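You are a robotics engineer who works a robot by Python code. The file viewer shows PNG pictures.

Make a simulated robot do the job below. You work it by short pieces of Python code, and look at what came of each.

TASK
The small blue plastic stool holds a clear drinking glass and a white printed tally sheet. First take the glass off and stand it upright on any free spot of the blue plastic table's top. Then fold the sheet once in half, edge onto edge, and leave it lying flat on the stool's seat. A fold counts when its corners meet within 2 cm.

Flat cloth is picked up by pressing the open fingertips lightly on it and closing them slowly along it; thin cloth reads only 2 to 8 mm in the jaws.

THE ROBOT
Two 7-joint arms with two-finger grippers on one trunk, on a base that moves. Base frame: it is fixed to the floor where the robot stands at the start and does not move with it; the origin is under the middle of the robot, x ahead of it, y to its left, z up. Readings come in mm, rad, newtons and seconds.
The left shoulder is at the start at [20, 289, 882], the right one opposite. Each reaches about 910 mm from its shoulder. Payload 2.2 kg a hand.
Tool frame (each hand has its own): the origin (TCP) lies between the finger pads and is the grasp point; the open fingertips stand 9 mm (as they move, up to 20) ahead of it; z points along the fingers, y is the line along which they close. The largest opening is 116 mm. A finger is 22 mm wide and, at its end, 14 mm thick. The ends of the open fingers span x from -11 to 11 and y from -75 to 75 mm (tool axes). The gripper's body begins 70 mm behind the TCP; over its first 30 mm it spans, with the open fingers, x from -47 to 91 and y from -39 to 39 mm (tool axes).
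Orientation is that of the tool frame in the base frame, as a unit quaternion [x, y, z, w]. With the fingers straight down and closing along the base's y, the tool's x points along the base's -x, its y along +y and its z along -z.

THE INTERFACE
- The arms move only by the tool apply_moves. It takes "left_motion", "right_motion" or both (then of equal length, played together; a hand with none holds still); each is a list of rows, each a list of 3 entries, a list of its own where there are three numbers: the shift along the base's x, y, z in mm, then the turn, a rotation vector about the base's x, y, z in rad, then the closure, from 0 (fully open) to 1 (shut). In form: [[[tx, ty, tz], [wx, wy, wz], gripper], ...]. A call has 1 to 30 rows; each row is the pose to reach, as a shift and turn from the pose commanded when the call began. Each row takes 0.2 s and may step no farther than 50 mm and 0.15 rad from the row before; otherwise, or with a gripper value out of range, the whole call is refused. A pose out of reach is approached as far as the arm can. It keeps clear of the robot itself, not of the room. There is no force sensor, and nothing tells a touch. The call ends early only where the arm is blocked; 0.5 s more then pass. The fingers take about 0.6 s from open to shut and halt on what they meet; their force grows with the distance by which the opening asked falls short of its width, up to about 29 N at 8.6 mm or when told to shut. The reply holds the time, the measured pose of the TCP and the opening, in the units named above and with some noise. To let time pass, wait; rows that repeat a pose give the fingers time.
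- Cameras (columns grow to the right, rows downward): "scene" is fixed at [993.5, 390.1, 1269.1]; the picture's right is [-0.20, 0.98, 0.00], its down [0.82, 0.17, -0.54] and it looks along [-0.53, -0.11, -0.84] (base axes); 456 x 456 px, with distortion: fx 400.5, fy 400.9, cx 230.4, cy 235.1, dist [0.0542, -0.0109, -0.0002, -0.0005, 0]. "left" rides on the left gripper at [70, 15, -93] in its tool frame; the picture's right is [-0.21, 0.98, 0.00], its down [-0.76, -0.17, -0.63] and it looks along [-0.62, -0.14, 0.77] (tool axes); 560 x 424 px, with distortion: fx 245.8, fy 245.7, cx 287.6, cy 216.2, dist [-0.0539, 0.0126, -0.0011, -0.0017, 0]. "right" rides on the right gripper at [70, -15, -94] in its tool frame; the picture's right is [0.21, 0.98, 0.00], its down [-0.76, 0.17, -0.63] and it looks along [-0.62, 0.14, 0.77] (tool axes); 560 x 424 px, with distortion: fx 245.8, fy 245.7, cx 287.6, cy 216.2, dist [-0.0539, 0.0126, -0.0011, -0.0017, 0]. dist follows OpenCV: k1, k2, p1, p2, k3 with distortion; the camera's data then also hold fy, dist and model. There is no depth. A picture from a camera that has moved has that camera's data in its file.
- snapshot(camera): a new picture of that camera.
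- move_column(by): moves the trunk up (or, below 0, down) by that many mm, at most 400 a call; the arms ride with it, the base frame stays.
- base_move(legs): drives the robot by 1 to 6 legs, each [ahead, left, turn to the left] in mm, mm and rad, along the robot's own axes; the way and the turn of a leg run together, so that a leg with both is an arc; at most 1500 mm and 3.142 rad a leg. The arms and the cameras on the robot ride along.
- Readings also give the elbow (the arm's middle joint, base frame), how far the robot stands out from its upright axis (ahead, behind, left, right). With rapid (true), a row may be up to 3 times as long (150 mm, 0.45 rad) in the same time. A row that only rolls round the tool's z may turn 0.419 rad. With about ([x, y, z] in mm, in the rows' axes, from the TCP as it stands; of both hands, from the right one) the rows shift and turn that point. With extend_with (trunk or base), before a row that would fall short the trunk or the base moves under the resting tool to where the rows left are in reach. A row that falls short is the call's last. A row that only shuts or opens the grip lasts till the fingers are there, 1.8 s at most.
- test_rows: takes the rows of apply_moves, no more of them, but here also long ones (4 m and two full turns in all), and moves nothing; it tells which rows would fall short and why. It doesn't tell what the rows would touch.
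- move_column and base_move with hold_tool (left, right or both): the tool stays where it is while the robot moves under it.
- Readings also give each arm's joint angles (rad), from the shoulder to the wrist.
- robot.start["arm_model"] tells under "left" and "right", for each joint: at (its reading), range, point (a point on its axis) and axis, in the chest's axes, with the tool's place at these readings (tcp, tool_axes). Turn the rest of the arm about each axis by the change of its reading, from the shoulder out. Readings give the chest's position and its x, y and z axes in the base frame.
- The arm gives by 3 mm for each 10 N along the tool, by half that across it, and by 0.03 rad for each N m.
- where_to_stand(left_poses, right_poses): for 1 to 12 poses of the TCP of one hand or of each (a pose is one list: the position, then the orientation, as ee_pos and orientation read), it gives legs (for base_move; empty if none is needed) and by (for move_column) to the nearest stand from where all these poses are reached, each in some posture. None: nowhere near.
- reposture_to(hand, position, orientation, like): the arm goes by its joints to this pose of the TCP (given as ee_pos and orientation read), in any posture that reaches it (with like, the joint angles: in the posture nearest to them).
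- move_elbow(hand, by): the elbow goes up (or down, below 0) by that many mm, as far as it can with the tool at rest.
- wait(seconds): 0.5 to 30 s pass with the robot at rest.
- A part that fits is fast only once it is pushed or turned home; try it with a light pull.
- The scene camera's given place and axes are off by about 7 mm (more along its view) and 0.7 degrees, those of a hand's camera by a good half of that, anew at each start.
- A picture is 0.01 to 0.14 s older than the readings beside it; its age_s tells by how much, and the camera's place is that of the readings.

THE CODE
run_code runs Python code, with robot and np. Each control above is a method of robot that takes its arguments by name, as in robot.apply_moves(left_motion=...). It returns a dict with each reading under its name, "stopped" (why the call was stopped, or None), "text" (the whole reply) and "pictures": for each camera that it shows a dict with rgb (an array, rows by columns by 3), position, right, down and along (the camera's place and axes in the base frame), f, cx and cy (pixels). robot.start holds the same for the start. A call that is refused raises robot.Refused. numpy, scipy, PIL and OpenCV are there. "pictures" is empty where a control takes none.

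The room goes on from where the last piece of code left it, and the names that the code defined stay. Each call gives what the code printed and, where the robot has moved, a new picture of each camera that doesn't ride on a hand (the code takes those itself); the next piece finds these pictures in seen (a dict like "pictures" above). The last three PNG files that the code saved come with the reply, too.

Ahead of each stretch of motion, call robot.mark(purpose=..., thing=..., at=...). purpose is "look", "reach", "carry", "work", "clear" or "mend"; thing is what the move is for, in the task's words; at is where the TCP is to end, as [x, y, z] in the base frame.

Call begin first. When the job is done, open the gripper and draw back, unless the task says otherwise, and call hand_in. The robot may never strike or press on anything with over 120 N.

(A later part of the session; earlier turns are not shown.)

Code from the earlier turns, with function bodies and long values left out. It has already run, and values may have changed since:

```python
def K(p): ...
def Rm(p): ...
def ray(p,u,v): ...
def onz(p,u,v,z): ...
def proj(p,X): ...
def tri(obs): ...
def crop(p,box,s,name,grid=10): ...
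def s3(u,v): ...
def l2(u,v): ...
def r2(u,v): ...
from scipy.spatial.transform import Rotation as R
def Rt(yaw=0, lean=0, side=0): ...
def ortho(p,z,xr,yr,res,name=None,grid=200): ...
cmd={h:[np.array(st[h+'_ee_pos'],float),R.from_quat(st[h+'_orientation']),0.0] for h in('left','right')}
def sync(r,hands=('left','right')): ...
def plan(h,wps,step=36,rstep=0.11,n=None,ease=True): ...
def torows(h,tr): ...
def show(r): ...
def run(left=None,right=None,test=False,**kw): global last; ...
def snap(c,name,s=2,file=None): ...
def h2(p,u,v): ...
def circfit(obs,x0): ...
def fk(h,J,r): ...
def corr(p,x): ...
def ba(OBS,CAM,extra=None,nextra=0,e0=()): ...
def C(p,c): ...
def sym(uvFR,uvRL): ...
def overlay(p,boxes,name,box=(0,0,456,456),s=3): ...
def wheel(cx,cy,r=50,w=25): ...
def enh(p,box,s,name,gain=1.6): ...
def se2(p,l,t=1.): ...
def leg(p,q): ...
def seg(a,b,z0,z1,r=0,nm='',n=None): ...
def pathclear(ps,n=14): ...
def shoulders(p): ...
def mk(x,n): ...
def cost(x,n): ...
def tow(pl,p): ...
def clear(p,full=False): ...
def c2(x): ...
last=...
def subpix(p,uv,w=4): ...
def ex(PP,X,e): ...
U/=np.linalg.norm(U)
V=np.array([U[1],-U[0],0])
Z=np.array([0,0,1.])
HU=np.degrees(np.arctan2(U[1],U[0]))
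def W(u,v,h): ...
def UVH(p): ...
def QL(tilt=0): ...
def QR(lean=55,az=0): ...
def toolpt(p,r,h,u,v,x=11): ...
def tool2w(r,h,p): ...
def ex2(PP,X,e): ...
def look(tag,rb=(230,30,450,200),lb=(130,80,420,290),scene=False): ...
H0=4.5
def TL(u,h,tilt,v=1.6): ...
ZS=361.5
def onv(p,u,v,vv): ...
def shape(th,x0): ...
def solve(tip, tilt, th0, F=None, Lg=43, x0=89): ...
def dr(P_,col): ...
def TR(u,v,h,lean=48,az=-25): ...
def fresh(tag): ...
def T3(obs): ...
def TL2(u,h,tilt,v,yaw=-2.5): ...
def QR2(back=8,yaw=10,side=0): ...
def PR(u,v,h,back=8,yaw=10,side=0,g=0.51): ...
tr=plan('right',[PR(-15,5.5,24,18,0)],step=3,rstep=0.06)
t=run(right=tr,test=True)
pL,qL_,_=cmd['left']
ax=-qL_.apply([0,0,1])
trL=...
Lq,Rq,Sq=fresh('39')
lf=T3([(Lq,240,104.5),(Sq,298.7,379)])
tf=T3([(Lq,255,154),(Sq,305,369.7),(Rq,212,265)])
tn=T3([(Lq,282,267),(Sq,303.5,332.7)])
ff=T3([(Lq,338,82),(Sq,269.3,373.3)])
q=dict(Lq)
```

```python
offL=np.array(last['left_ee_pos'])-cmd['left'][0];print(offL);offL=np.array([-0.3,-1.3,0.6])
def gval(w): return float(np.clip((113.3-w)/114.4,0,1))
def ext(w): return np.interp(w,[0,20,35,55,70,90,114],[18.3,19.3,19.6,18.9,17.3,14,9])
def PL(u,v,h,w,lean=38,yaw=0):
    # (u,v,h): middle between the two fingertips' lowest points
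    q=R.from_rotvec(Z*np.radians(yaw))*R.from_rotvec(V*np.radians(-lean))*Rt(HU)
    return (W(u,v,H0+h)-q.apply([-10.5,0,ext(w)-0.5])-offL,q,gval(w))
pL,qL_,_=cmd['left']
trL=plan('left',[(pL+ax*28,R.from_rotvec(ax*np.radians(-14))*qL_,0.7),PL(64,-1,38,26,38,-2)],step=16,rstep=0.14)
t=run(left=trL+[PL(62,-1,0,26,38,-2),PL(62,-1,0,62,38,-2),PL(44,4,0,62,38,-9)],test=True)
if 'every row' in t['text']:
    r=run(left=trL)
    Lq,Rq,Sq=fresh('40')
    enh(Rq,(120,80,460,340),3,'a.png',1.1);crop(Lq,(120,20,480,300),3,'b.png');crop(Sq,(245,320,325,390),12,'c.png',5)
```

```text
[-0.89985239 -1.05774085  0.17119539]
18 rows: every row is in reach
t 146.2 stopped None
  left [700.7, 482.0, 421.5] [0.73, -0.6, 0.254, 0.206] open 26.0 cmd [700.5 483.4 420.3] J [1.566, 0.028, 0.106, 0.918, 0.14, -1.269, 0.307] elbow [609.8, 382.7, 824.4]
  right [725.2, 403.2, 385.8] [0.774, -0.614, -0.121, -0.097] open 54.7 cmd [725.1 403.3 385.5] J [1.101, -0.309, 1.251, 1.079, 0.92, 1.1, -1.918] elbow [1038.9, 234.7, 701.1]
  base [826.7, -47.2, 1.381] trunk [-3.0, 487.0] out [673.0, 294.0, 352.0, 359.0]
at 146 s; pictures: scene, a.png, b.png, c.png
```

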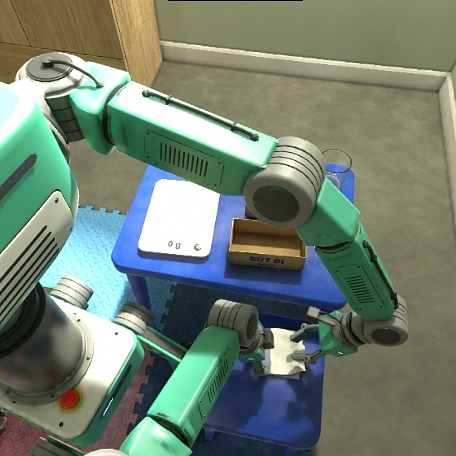

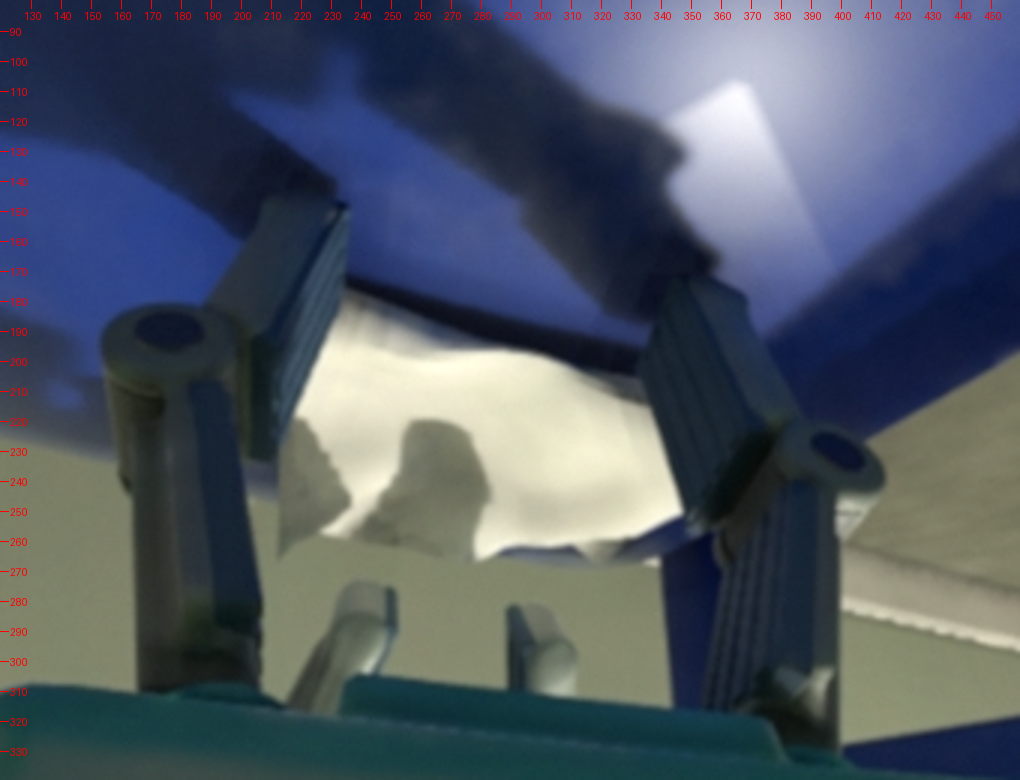

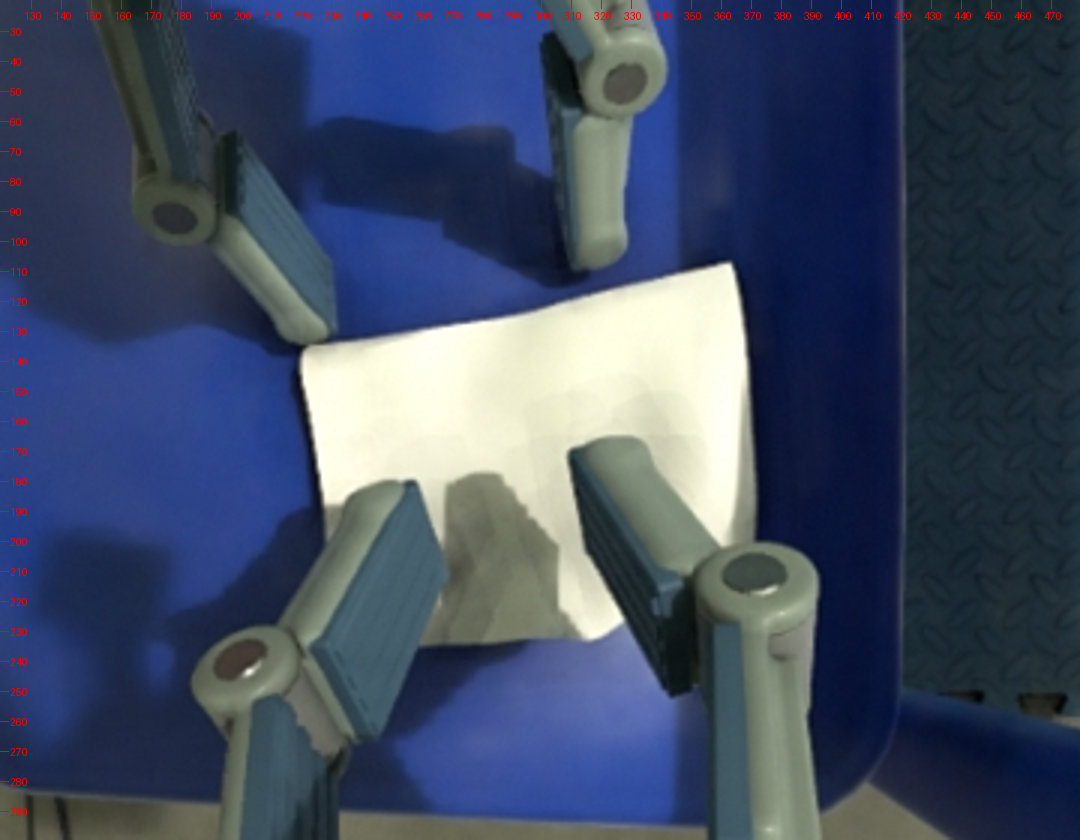

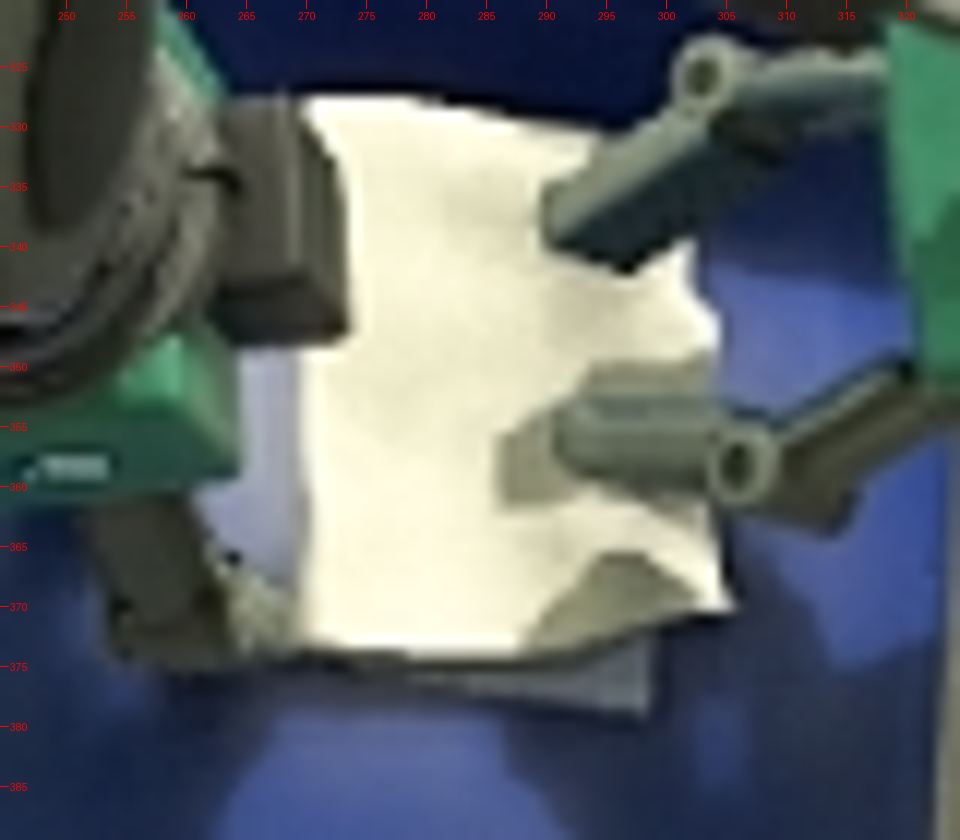

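```python
Lq,Rq,Sq=fresh('x0')
print(cmd)
```

```text
{'left': [array([700.54892148, 483.44845482, 420.27360895]), Rotation.from_matrix(array([[ 0.15114927, -0.98143185,  0.11809075],
                            [-0.77337885, -0.19181118, -0.60422978],
                            [ 0.61566148,  0.        , -0.78801075]])), 0.763111888111888], 'right': [array([725.07775917, 403.34850311, 385.5       ]), Rotation.from_matrix(array([[ 0.21488723, -0.97413987, -0.06982109],
                            [-0.92646207, -0.22594581,  0.30102578],
                            [-0.30901699,  0.        , -0.95105652]])), 0.51]}
at 146 s; pictures: none, as the robot has not moved
```

```python
enh(Sq,(245,320,325,390),12,'a.png',1.0)
enh(Rq,(120,80,460,340),3,'b.png',1.3)
enh(Lq,(120,20,480,300),3,'c.png',1.3)
```

```text
at 146 s; pictures: a.png, b.png, c.png
```

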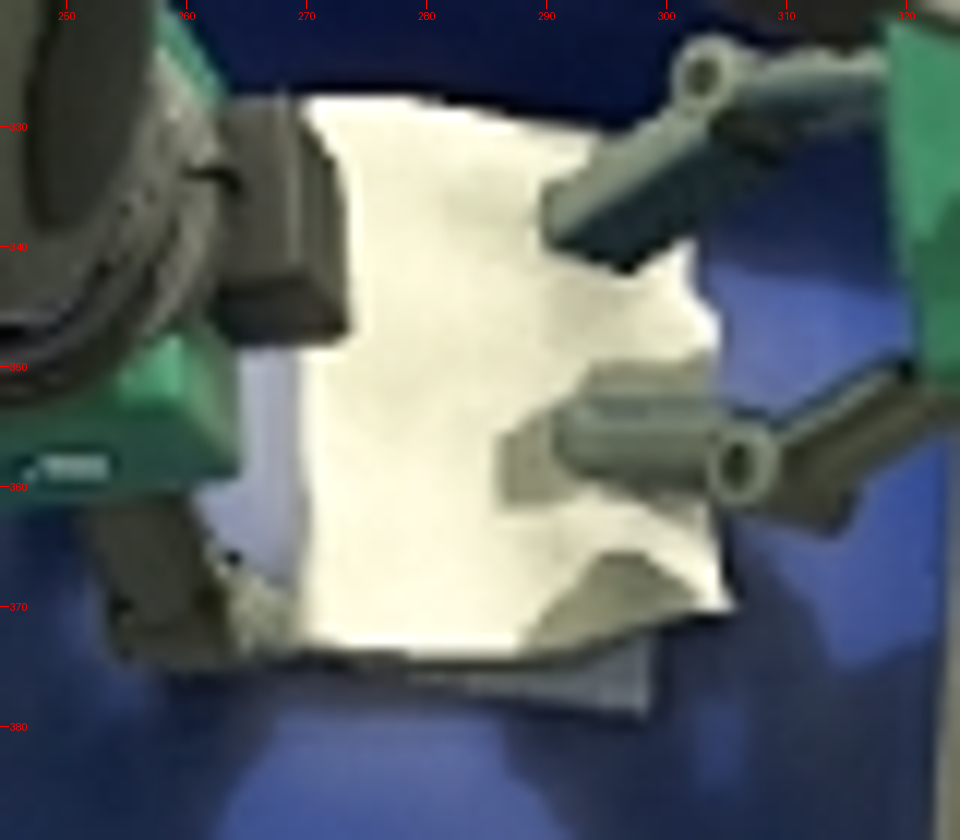

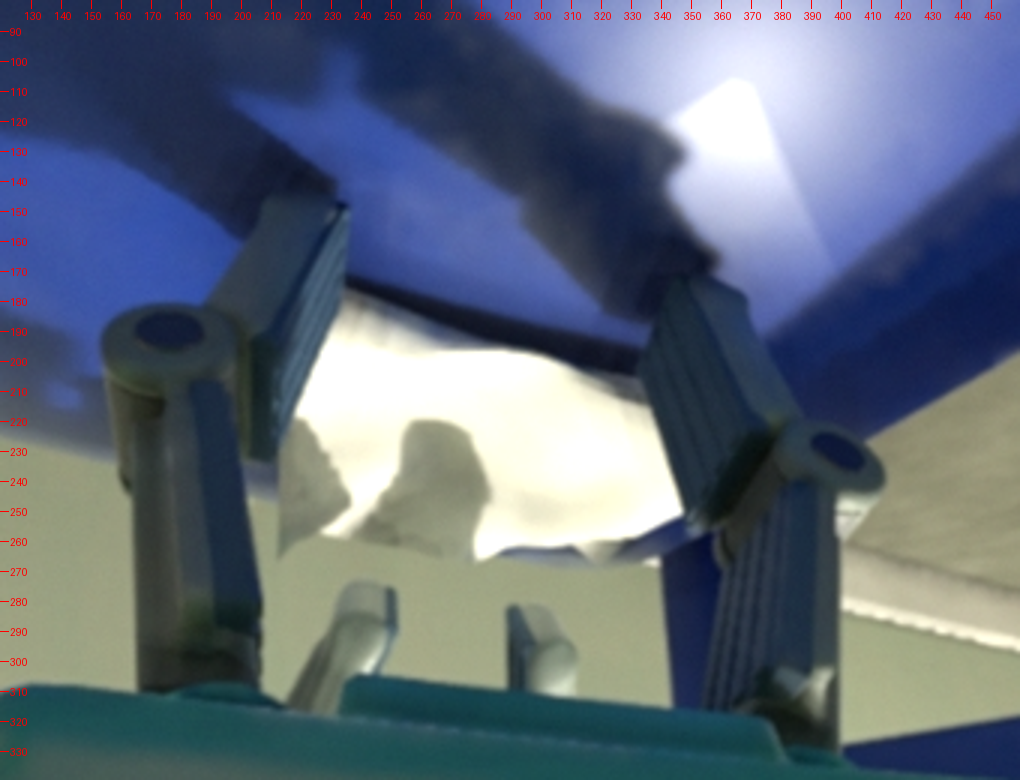

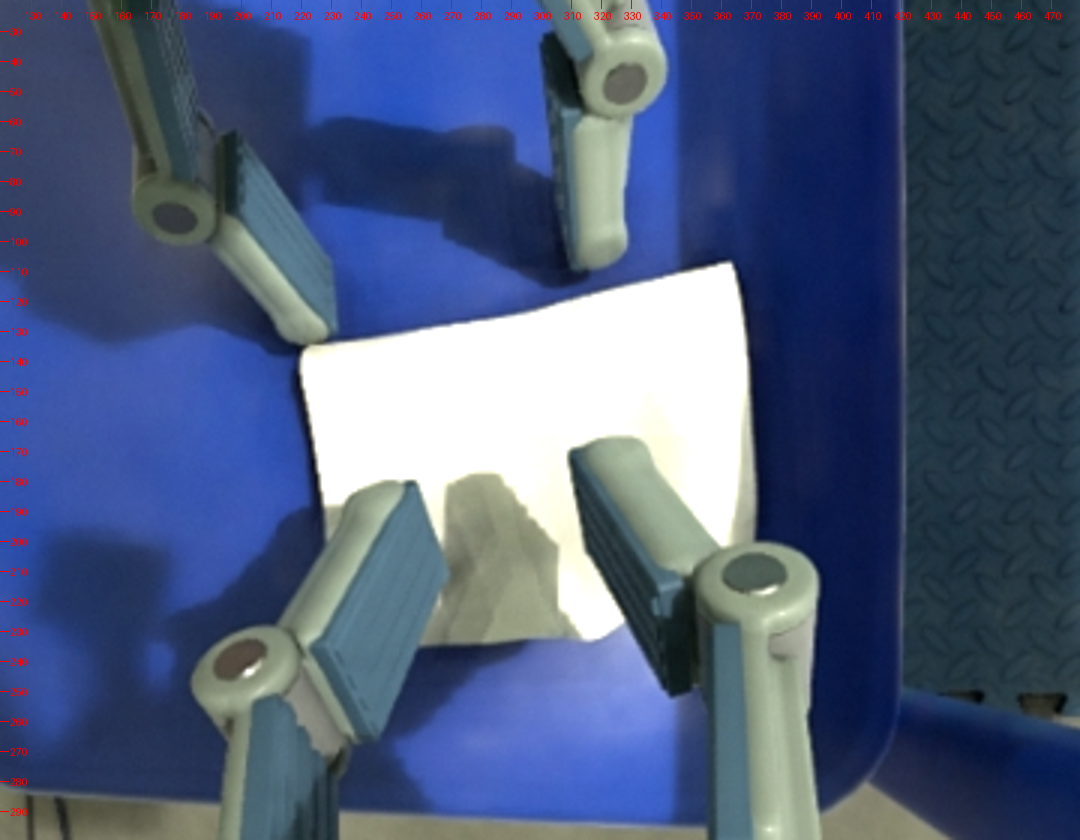

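```python
robot.mark(purpose="mend",thing="tally sheet",at=PL(62,-1,1,26,38,-2)[0].round(0).tolist())
tr=plan('left',[PL(63,-1,14,26,38,-2),PL(62,-1,1.0,26,38,-2)],step=10)
t=run(left=tr,test=True)
if 'every row' in t['text']:
    r=run(left=tr)
    print('defl',np.array(r['left_ee_pos'])-cmd['left'][0])
    Lq,Rq,Sq=fresh('x1')
    enh(Sq,(245,320,325,390),12,'a.png',1.0)
    enh(Rq,(120,80,460,340),3,'b.png',1.3)
    enh(Lq,(120,20,480,300),3,'c.png',1.0)
```

```text
6 rows: every row is in reach
t 147.7 stopped None
  left [700.1, 479.1, 384.5] [0.731, -0.6, 0.251, 0.205] open 26.0 cmd [701.  481.5 383.3] J [1.457, 0.019, 0.106, 0.796, 0.138, -1.278, 0.305] elbow [615.6, 378.7, 788.3]
  right [725.2, 403.1, 385.9] [0.774, -0.614, -0.121, -0.097] open 54.7 cmd [725.1 403.3 385.5] J [1.101, -0.309, 1.251, 1.08, 0.922, 1.1, -1.916] elbow [1038.9, 234.7, 701.1]
  base [826.7, -47.1, 1.381] trunk [-3.0, 487.0] out [671.0, 294.0, 350.0, 359.0]
defl [-0.90081309 -2.40017507  1.22639105]
at 148 s; pictures: scene, a.png, b.png, c.png
```

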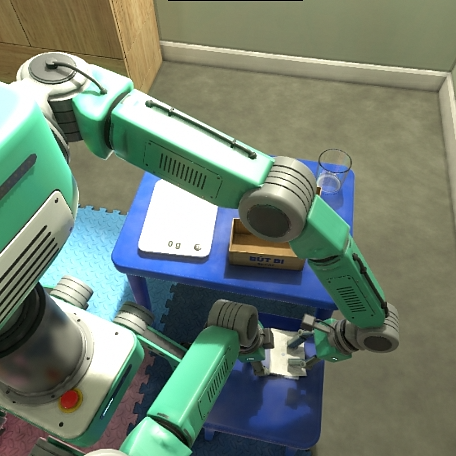

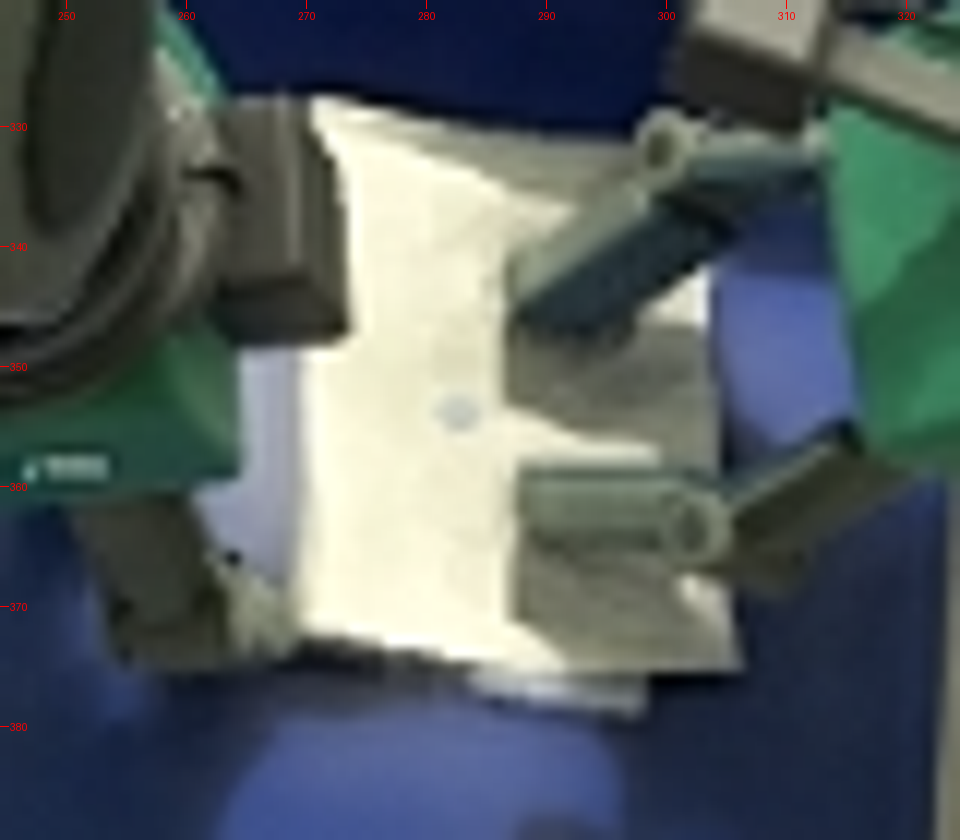

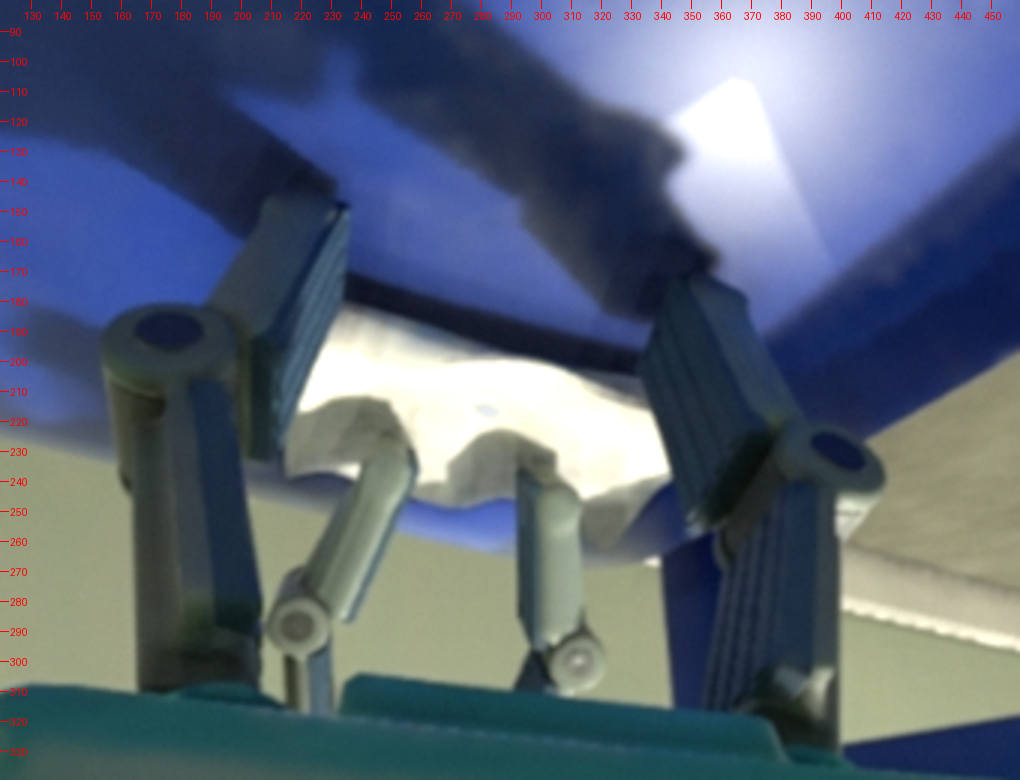

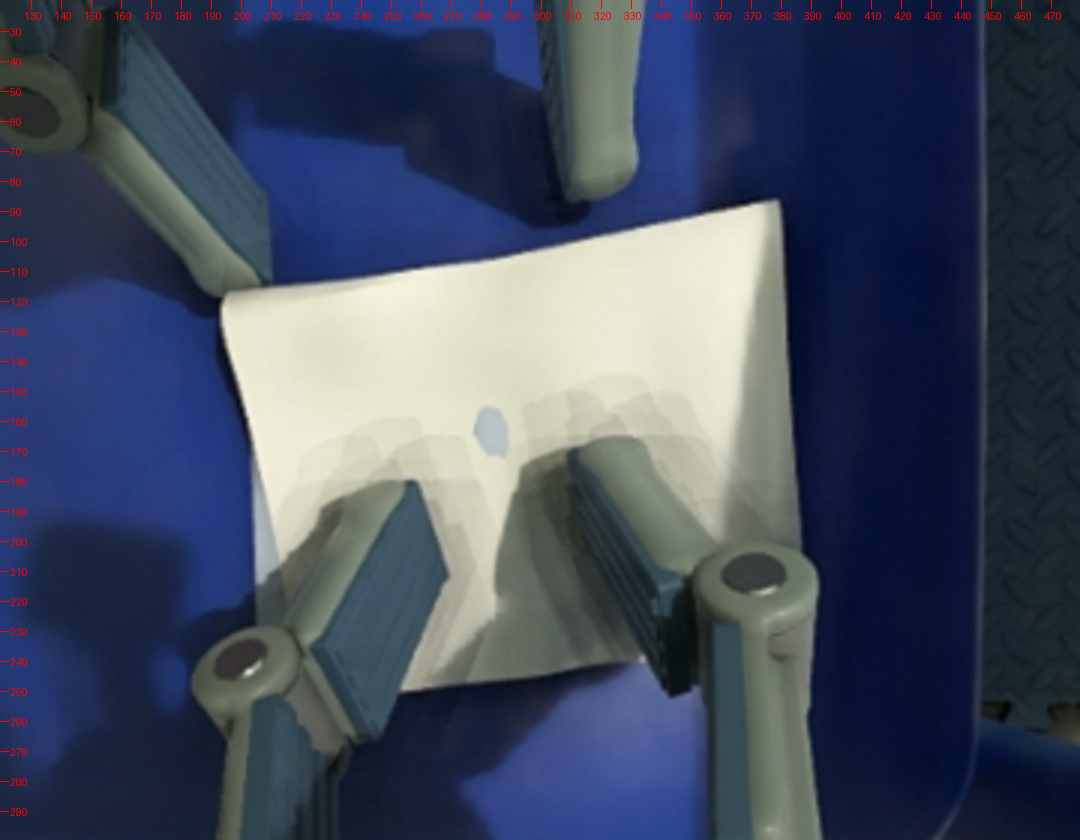

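```python
def uvz(p,px,py,h): return UVH(onz(p,px,py,ZS+h))-[0,0,H0]
print('top far', T3([(Sq,306.3,375),(Rq,214.5,237.5)]))
print('top far z', uvz(Sq,306.3,375,3),uvz(Sq,306.3,375,10))
print('low far', uvz(Sq,298.4,379,1))
print('fold far', T3([(Sq,269.3,372),(Lq,193.5,118.5)]))
print('fold near', T3([(Sq,270.5,327.3),(Lq,378.5,86.5)]))
print('spot', T3([(Sq,282.5,353.7),(Lq,283.5,163),(Rq,281.5,216)]))
for px,py in[(254,249.5),(290,246),(320,241),(332,238.5),(386,200),(203.5,170),(205,225),(211,212)]:
    print(px,py,uvz(Lq,px,py,1),uvz(Lq,px,py,6))
enh(Lq,(180,130,330,260),7,'a.png',1.0)
enh(Rq,(200,160,360,270),6,'b.png',0.9)
```

```text
top far (array([83.5, 47.6,  2. ]), [1.1, 1.1])
top far z [83.7 46.7  3. ] [82.3 48.4 10. ]
low far [65.7 54.5  1. ]
fold far (array([ 3.2, 43.2, 12.8]), [1.8, 1.8])
fold near (array([ 12.1, -59.1,   9.3]), [0.6, 0.6])
spot (array([37.2,  0.1, -0.9]), [1.8, 1.2, 0.8])
254 249.5 [85.6 28.4  1. ] [85.  26.8  6. ]
290 246 [87.4  6.4  1. ] [86.8  5.6  6. ]
320 241 [ 87.8 -11.5   1. ] [ 87.1 -11.7   6. ]
332 238.5 [ 87.6 -18.6   1. ] [ 87.  -18.5   6. ]
386 200 [ 72.  -52.4   1. ] [ 71.9 -51.1   6. ]
203.5 170 [31.6 49.8  1. ] [32.9 47.5  6. ]
205 225 [65.1 56.1  1. ] [65.2 53.6  6. ]
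211 212 [58.  50.5  1. ] [58.4 48.1  6. ]
at 148 s; pictures: a.png, b.png
```

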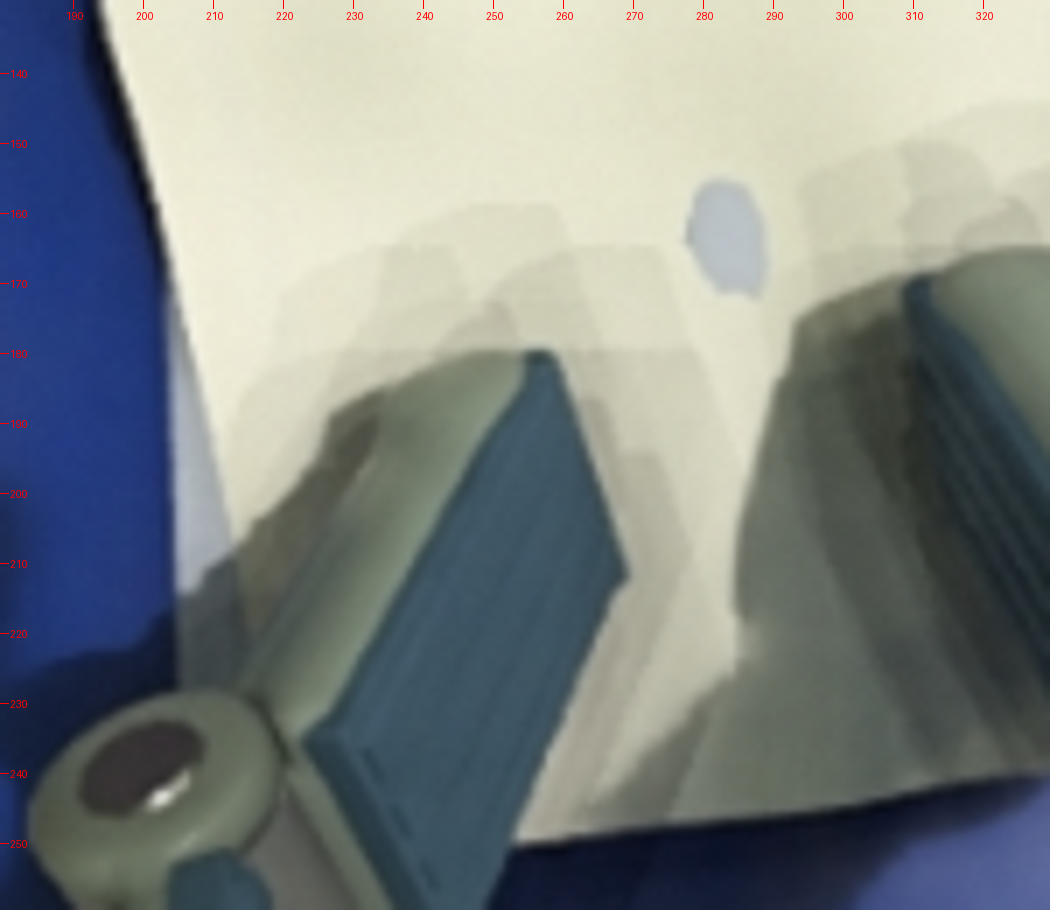

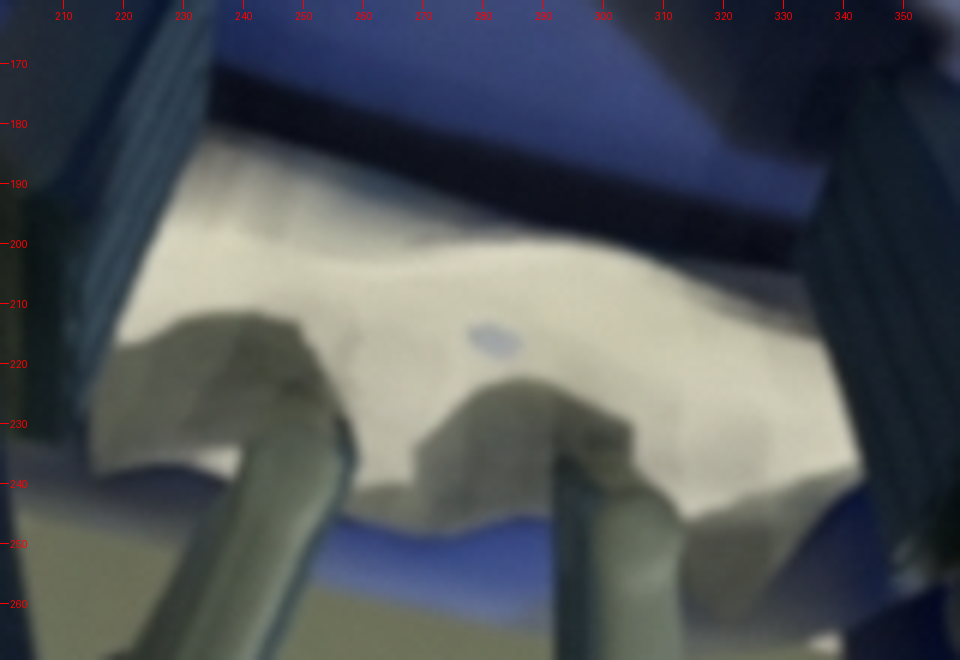

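```python
ws=[30,34,38,42,46,50,54,58,62]
tr=[PL(62,-1,0.8,w,38,-2) for w in ws]
t=run(left=tr,test=True)
if 'every row' in t['text']:
    r=run(left=tr)
    print('defl',np.array(r['left_ee_pos'])-cmd['left'][0])
    Lq,Rq,Sq=fresh('x2')
    enh(Sq,(245,320,325,390),12,'a.png',1.0)
    enh(Rq,(120,80,460,340),3,'b.png',1.2)
    enh(Lq,(120,20,480,300),3,'c.png',1.0)
```

```text
9 rows: every row is in reach
t 155.2 stopped None
  left [700.9, 479.7, 381.5] [0.731, -0.6, 0.252, 0.206] open 62.7 cmd [701.2 480.7 382.1] J [1.45, 0.017, 0.105, 0.787, 0.138, -1.283, 0.307] elbow [616.5, 377.7, 784.5]
  right [725.2, 403.2, 385.9] [0.774, -0.614, -0.121, -0.097] open 54.7 cmd [725.1 403.3 385.5] J [1.101, -0.309, 1.251, 1.079, 0.922, 1.1, -1.918] elbow [1038.9, 234.7, 701.1]
  base [826.7, -47.1, 1.381] trunk [-3.0, 487.0] out [671.0, 294.0, 350.0, 359.0]
defl [-0.25039471 -1.03481735 -0.57546199]
at 155 s; pictures: scene, a.png, b.png, c.png
```

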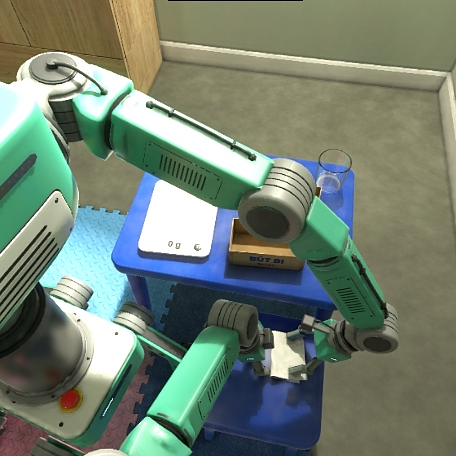

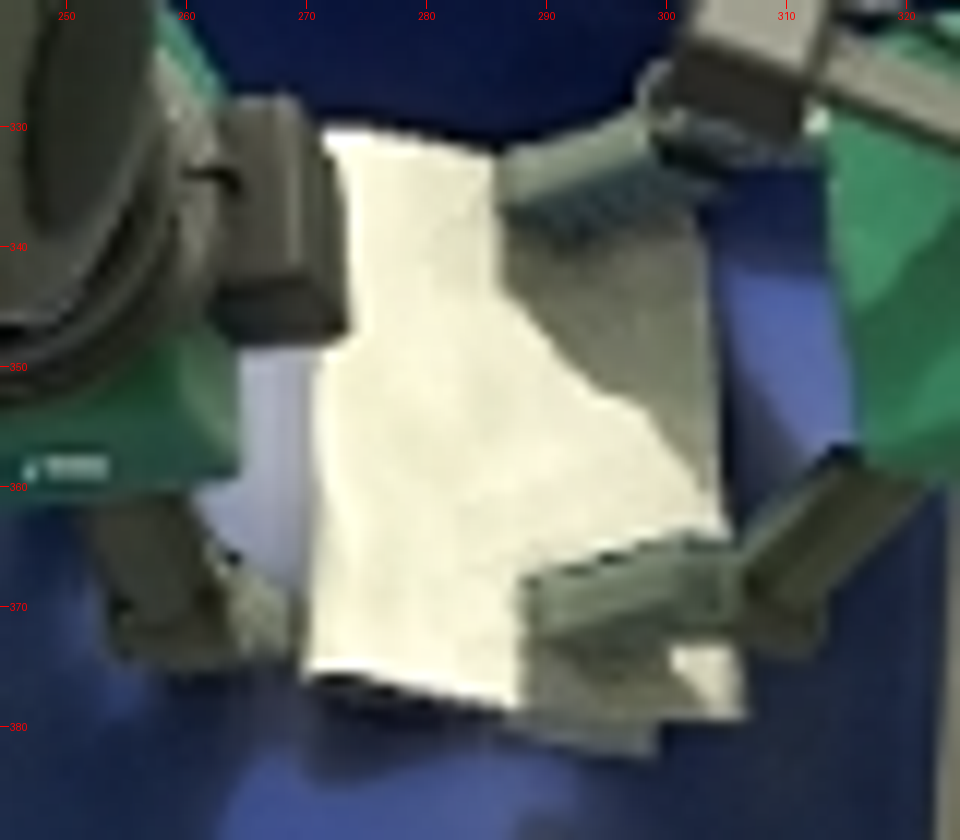

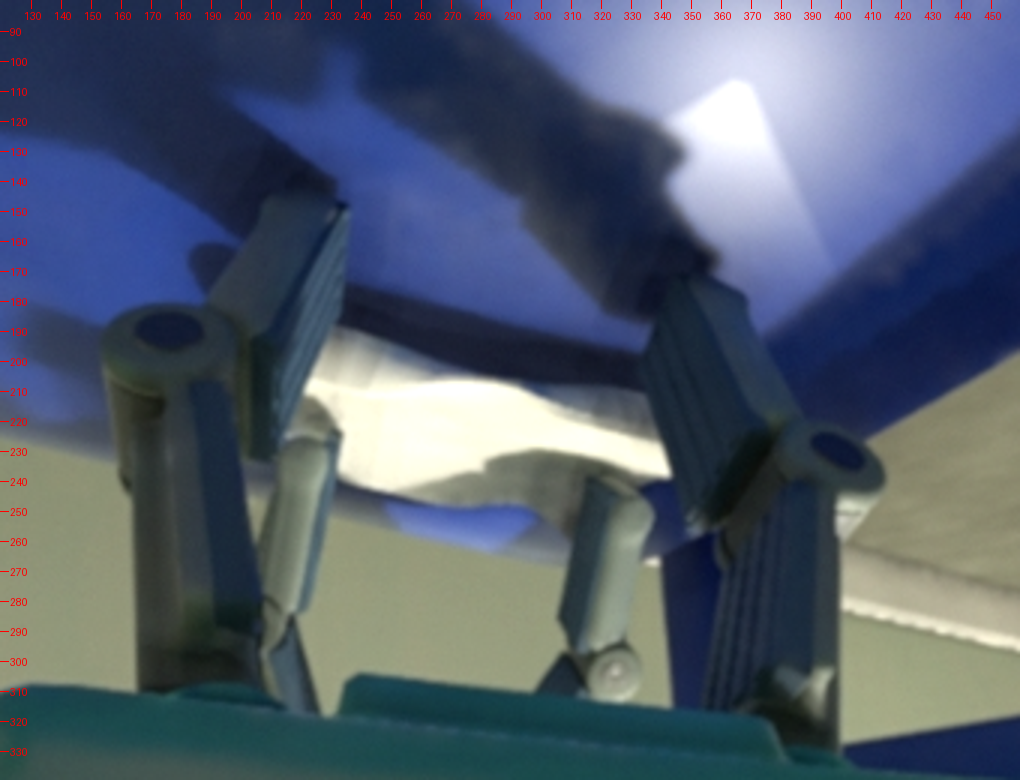

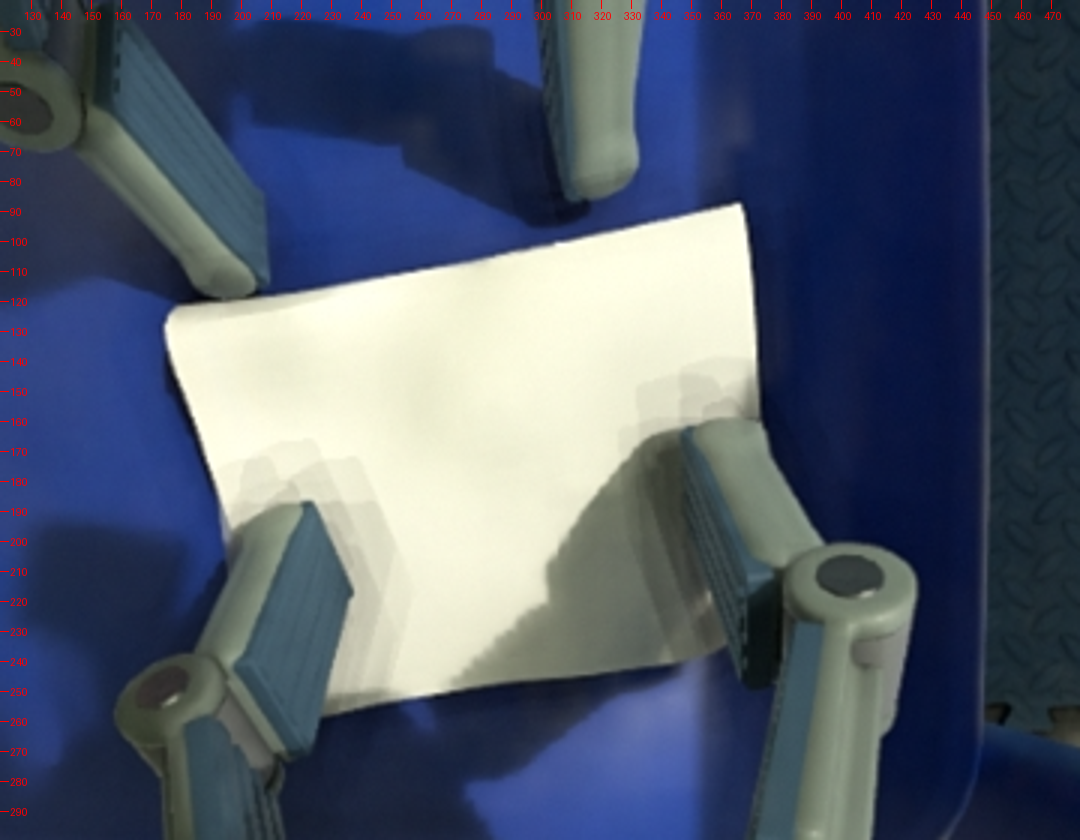

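```python
print('top far z', uvz(Sq,306.7,379.3,2),uvz(Sq,306.7,379.3,8))
print('low far', uvz(Sq,299.2,382.5,1))
print('fold far', T3([(Sq,269.8,375.3),(Lq,174.3,127)]))
print('fold near', T3([(Sq,271.5,330),(Lq,366.3,87.3)]))
for px,py in[(227,258),(260,251.3),(300,245.5),(340,240.7),(359,235),(372.5,158),(192,185),(195.5,200)]:
    print(px,py,uvz(Lq,px,py,1),uvz(Lq,px,py,6))
for px,py in[(302.5,337),(303.7,345),(304.5,355),(305,364),(306,373)]:
    print('S',px,py,uvz(Sq,px,py,1),uvz(Sq,px,py,6))
print(UVH(last['left_ee_pos'])-[0,0,H0], [UVH(tool2w(last,'left',[-10.5,s*(31.3+5),ext(62.7)-.5]))-[0,0,H0] for s in(-1,1)])
print([UVH(tool2w(last,'right',[x,s*(27.3+5),ext(54.7)-.5]))-[0,0,H0] for s in(-1,1) for x in(-10.5,10.5)])
enh(Lq,(160,70,400,270),4,'a.png',0.9)
enh(Rq,(190,160,360,280),6,'b.png',0.9)
```

```text
top far z [83.6 55.5  2. ] [82.5 56.9  8. ]
low far [66.6 61.8  1. ]
fold far (array([ 4.3, 51.4, 15.8]), [2.7, 2.7])
fold near (array([ 13. , -50.5,  17. ]), [0.0, 0.0])
227 258 [85.  44.2  1. ] [84.3 42.   6. ]
260 251.3 [84.6 23.2  1. ] [83.9 21.8  6. ]
300 245.5 [85.5 -0.8  1. ] [84.8 -1.4  6. ]
340 240.7 [ 87.  -23.7   1. ] [ 86.3 -23.4   6. ]
359 235 [ 85.8 -34.6   1. ] [ 85.1 -34.    6. ]
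372.5 158 [ 45.3 -50.1   1. ] [ 46.1 -49.    6. ]
192 185 [37.1 56.9  1. ] [38.2 54.3  6. ]
195.5 200 [46.6 56.6  1. ] [47.3 54.   6. ]
S 302.5 337 [ 85.6 -38.7   1. ] [ 84.7 -37.    6. ]
S 303.7 345 [ 86.2 -20.    1. ] [ 85.2 -18.4   6. ]
S 304.5 355 [85.3  2.7  1. ] [84.4  4.2  6. ]
S 305 364 [84.  22.6  1. ] [83.1 23.9  6. ]
S 306 373 [83.9 42.   1. ] [82.9 43.2  6. ]
[64.8 -0.8 20. ] [array([61.2, 35.4, -0.3]), array([ 63.4, -37.1,  -0.4])]
[array([ 0.5, 37.9, 10.1]), array([-19.5,  37.9,   3.7]), array([  0.4, -26.7,  10. ]), array([-19.6, -26.7,   3.6])]
at 155 s; pictures: a.png, b.png
```

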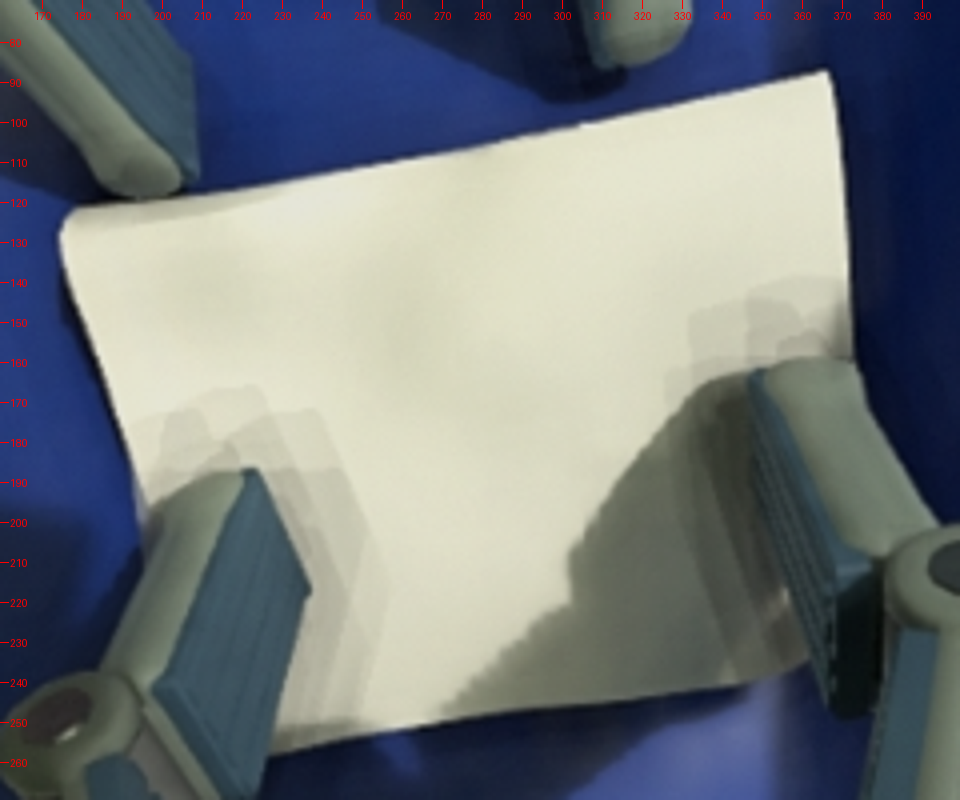

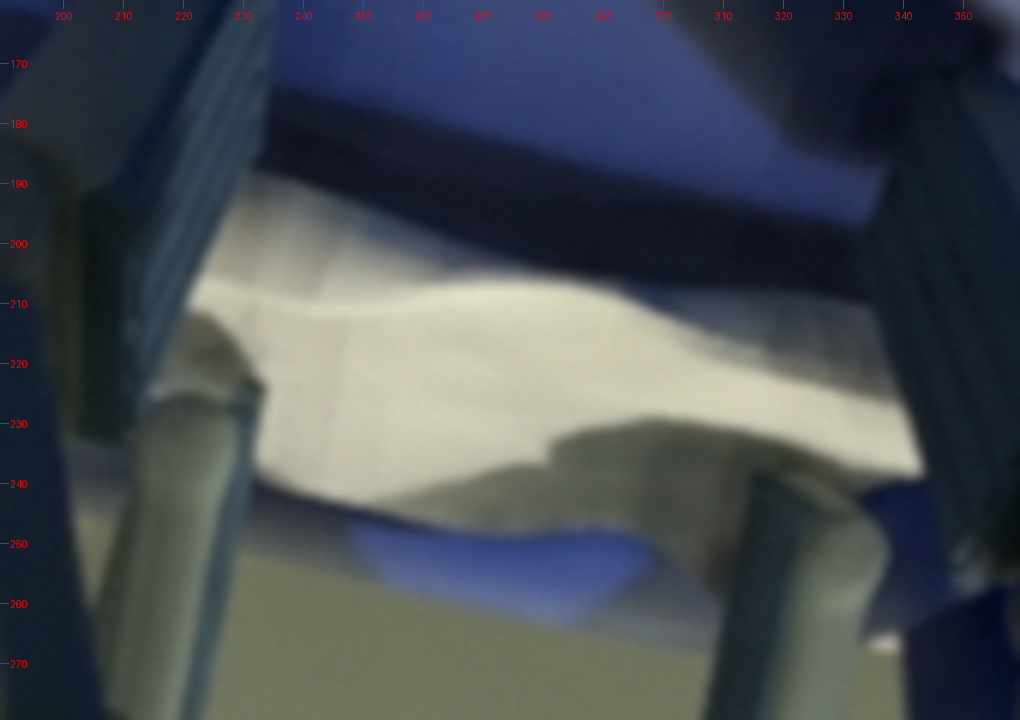

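```python
robot.mark(purpose="mend",thing="tally sheet",at=PL(52,3,-0.5,62,38,-9)[0].round(0).tolist())
tr=[PL(62,-1,-0.5,62,38,-2)]+[PL(62-10*f,-1+4*f,-0.5,62,38,-2-7*f) for f in(0.1,0.25,0.4,0.55,0.6)]
t=run(left=tr,test=True)
if 'every row' in t['text']:
    r=run(left=tr)
    print('defl',np.array(r['left_ee_pos'])-cmd['left'][0])
    Lq,Rq,Sq=fresh('x3')
    enh(Sq,(245,320,325,390),12,'a.png',1.0)
    enh(Rq,(120,80,460,340),3,'b.png',1.1)
    enh(Lq,(120,20,480,300),3,'c.png',1.0)
```

```text
6 rows: every row is in reach
t 156.6 stopped None
  left [704.6, 473.8, 383.0] [0.71, -0.624, 0.244, 0.217] open 62.7 cmd [705.  475.5 380.8] J [1.45, -0.005, 0.099, 0.787, 0.112, -1.293, 0.279] elbow [622.7, 374.8, 787.0]
  right [725.2, 403.0, 385.7] [0.774, -0.614, -0.121, -0.097] open 54.7 cmd [725.1 403.3 385.5] J [1.101, -0.309, 1.251, 1.079, 0.922, 1.1, -1.918] elbow [1038.9, 234.7, 701.1]
  base [826.7, -47.2, 1.381] trunk [-3.0, 487.0] out [669.0, 294.0, 348.0, 359.0]
defl [-0.43182014 -1.66185558  2.22453801]
at 157 s; pictures: scene, a.png, b.png, c.png
```

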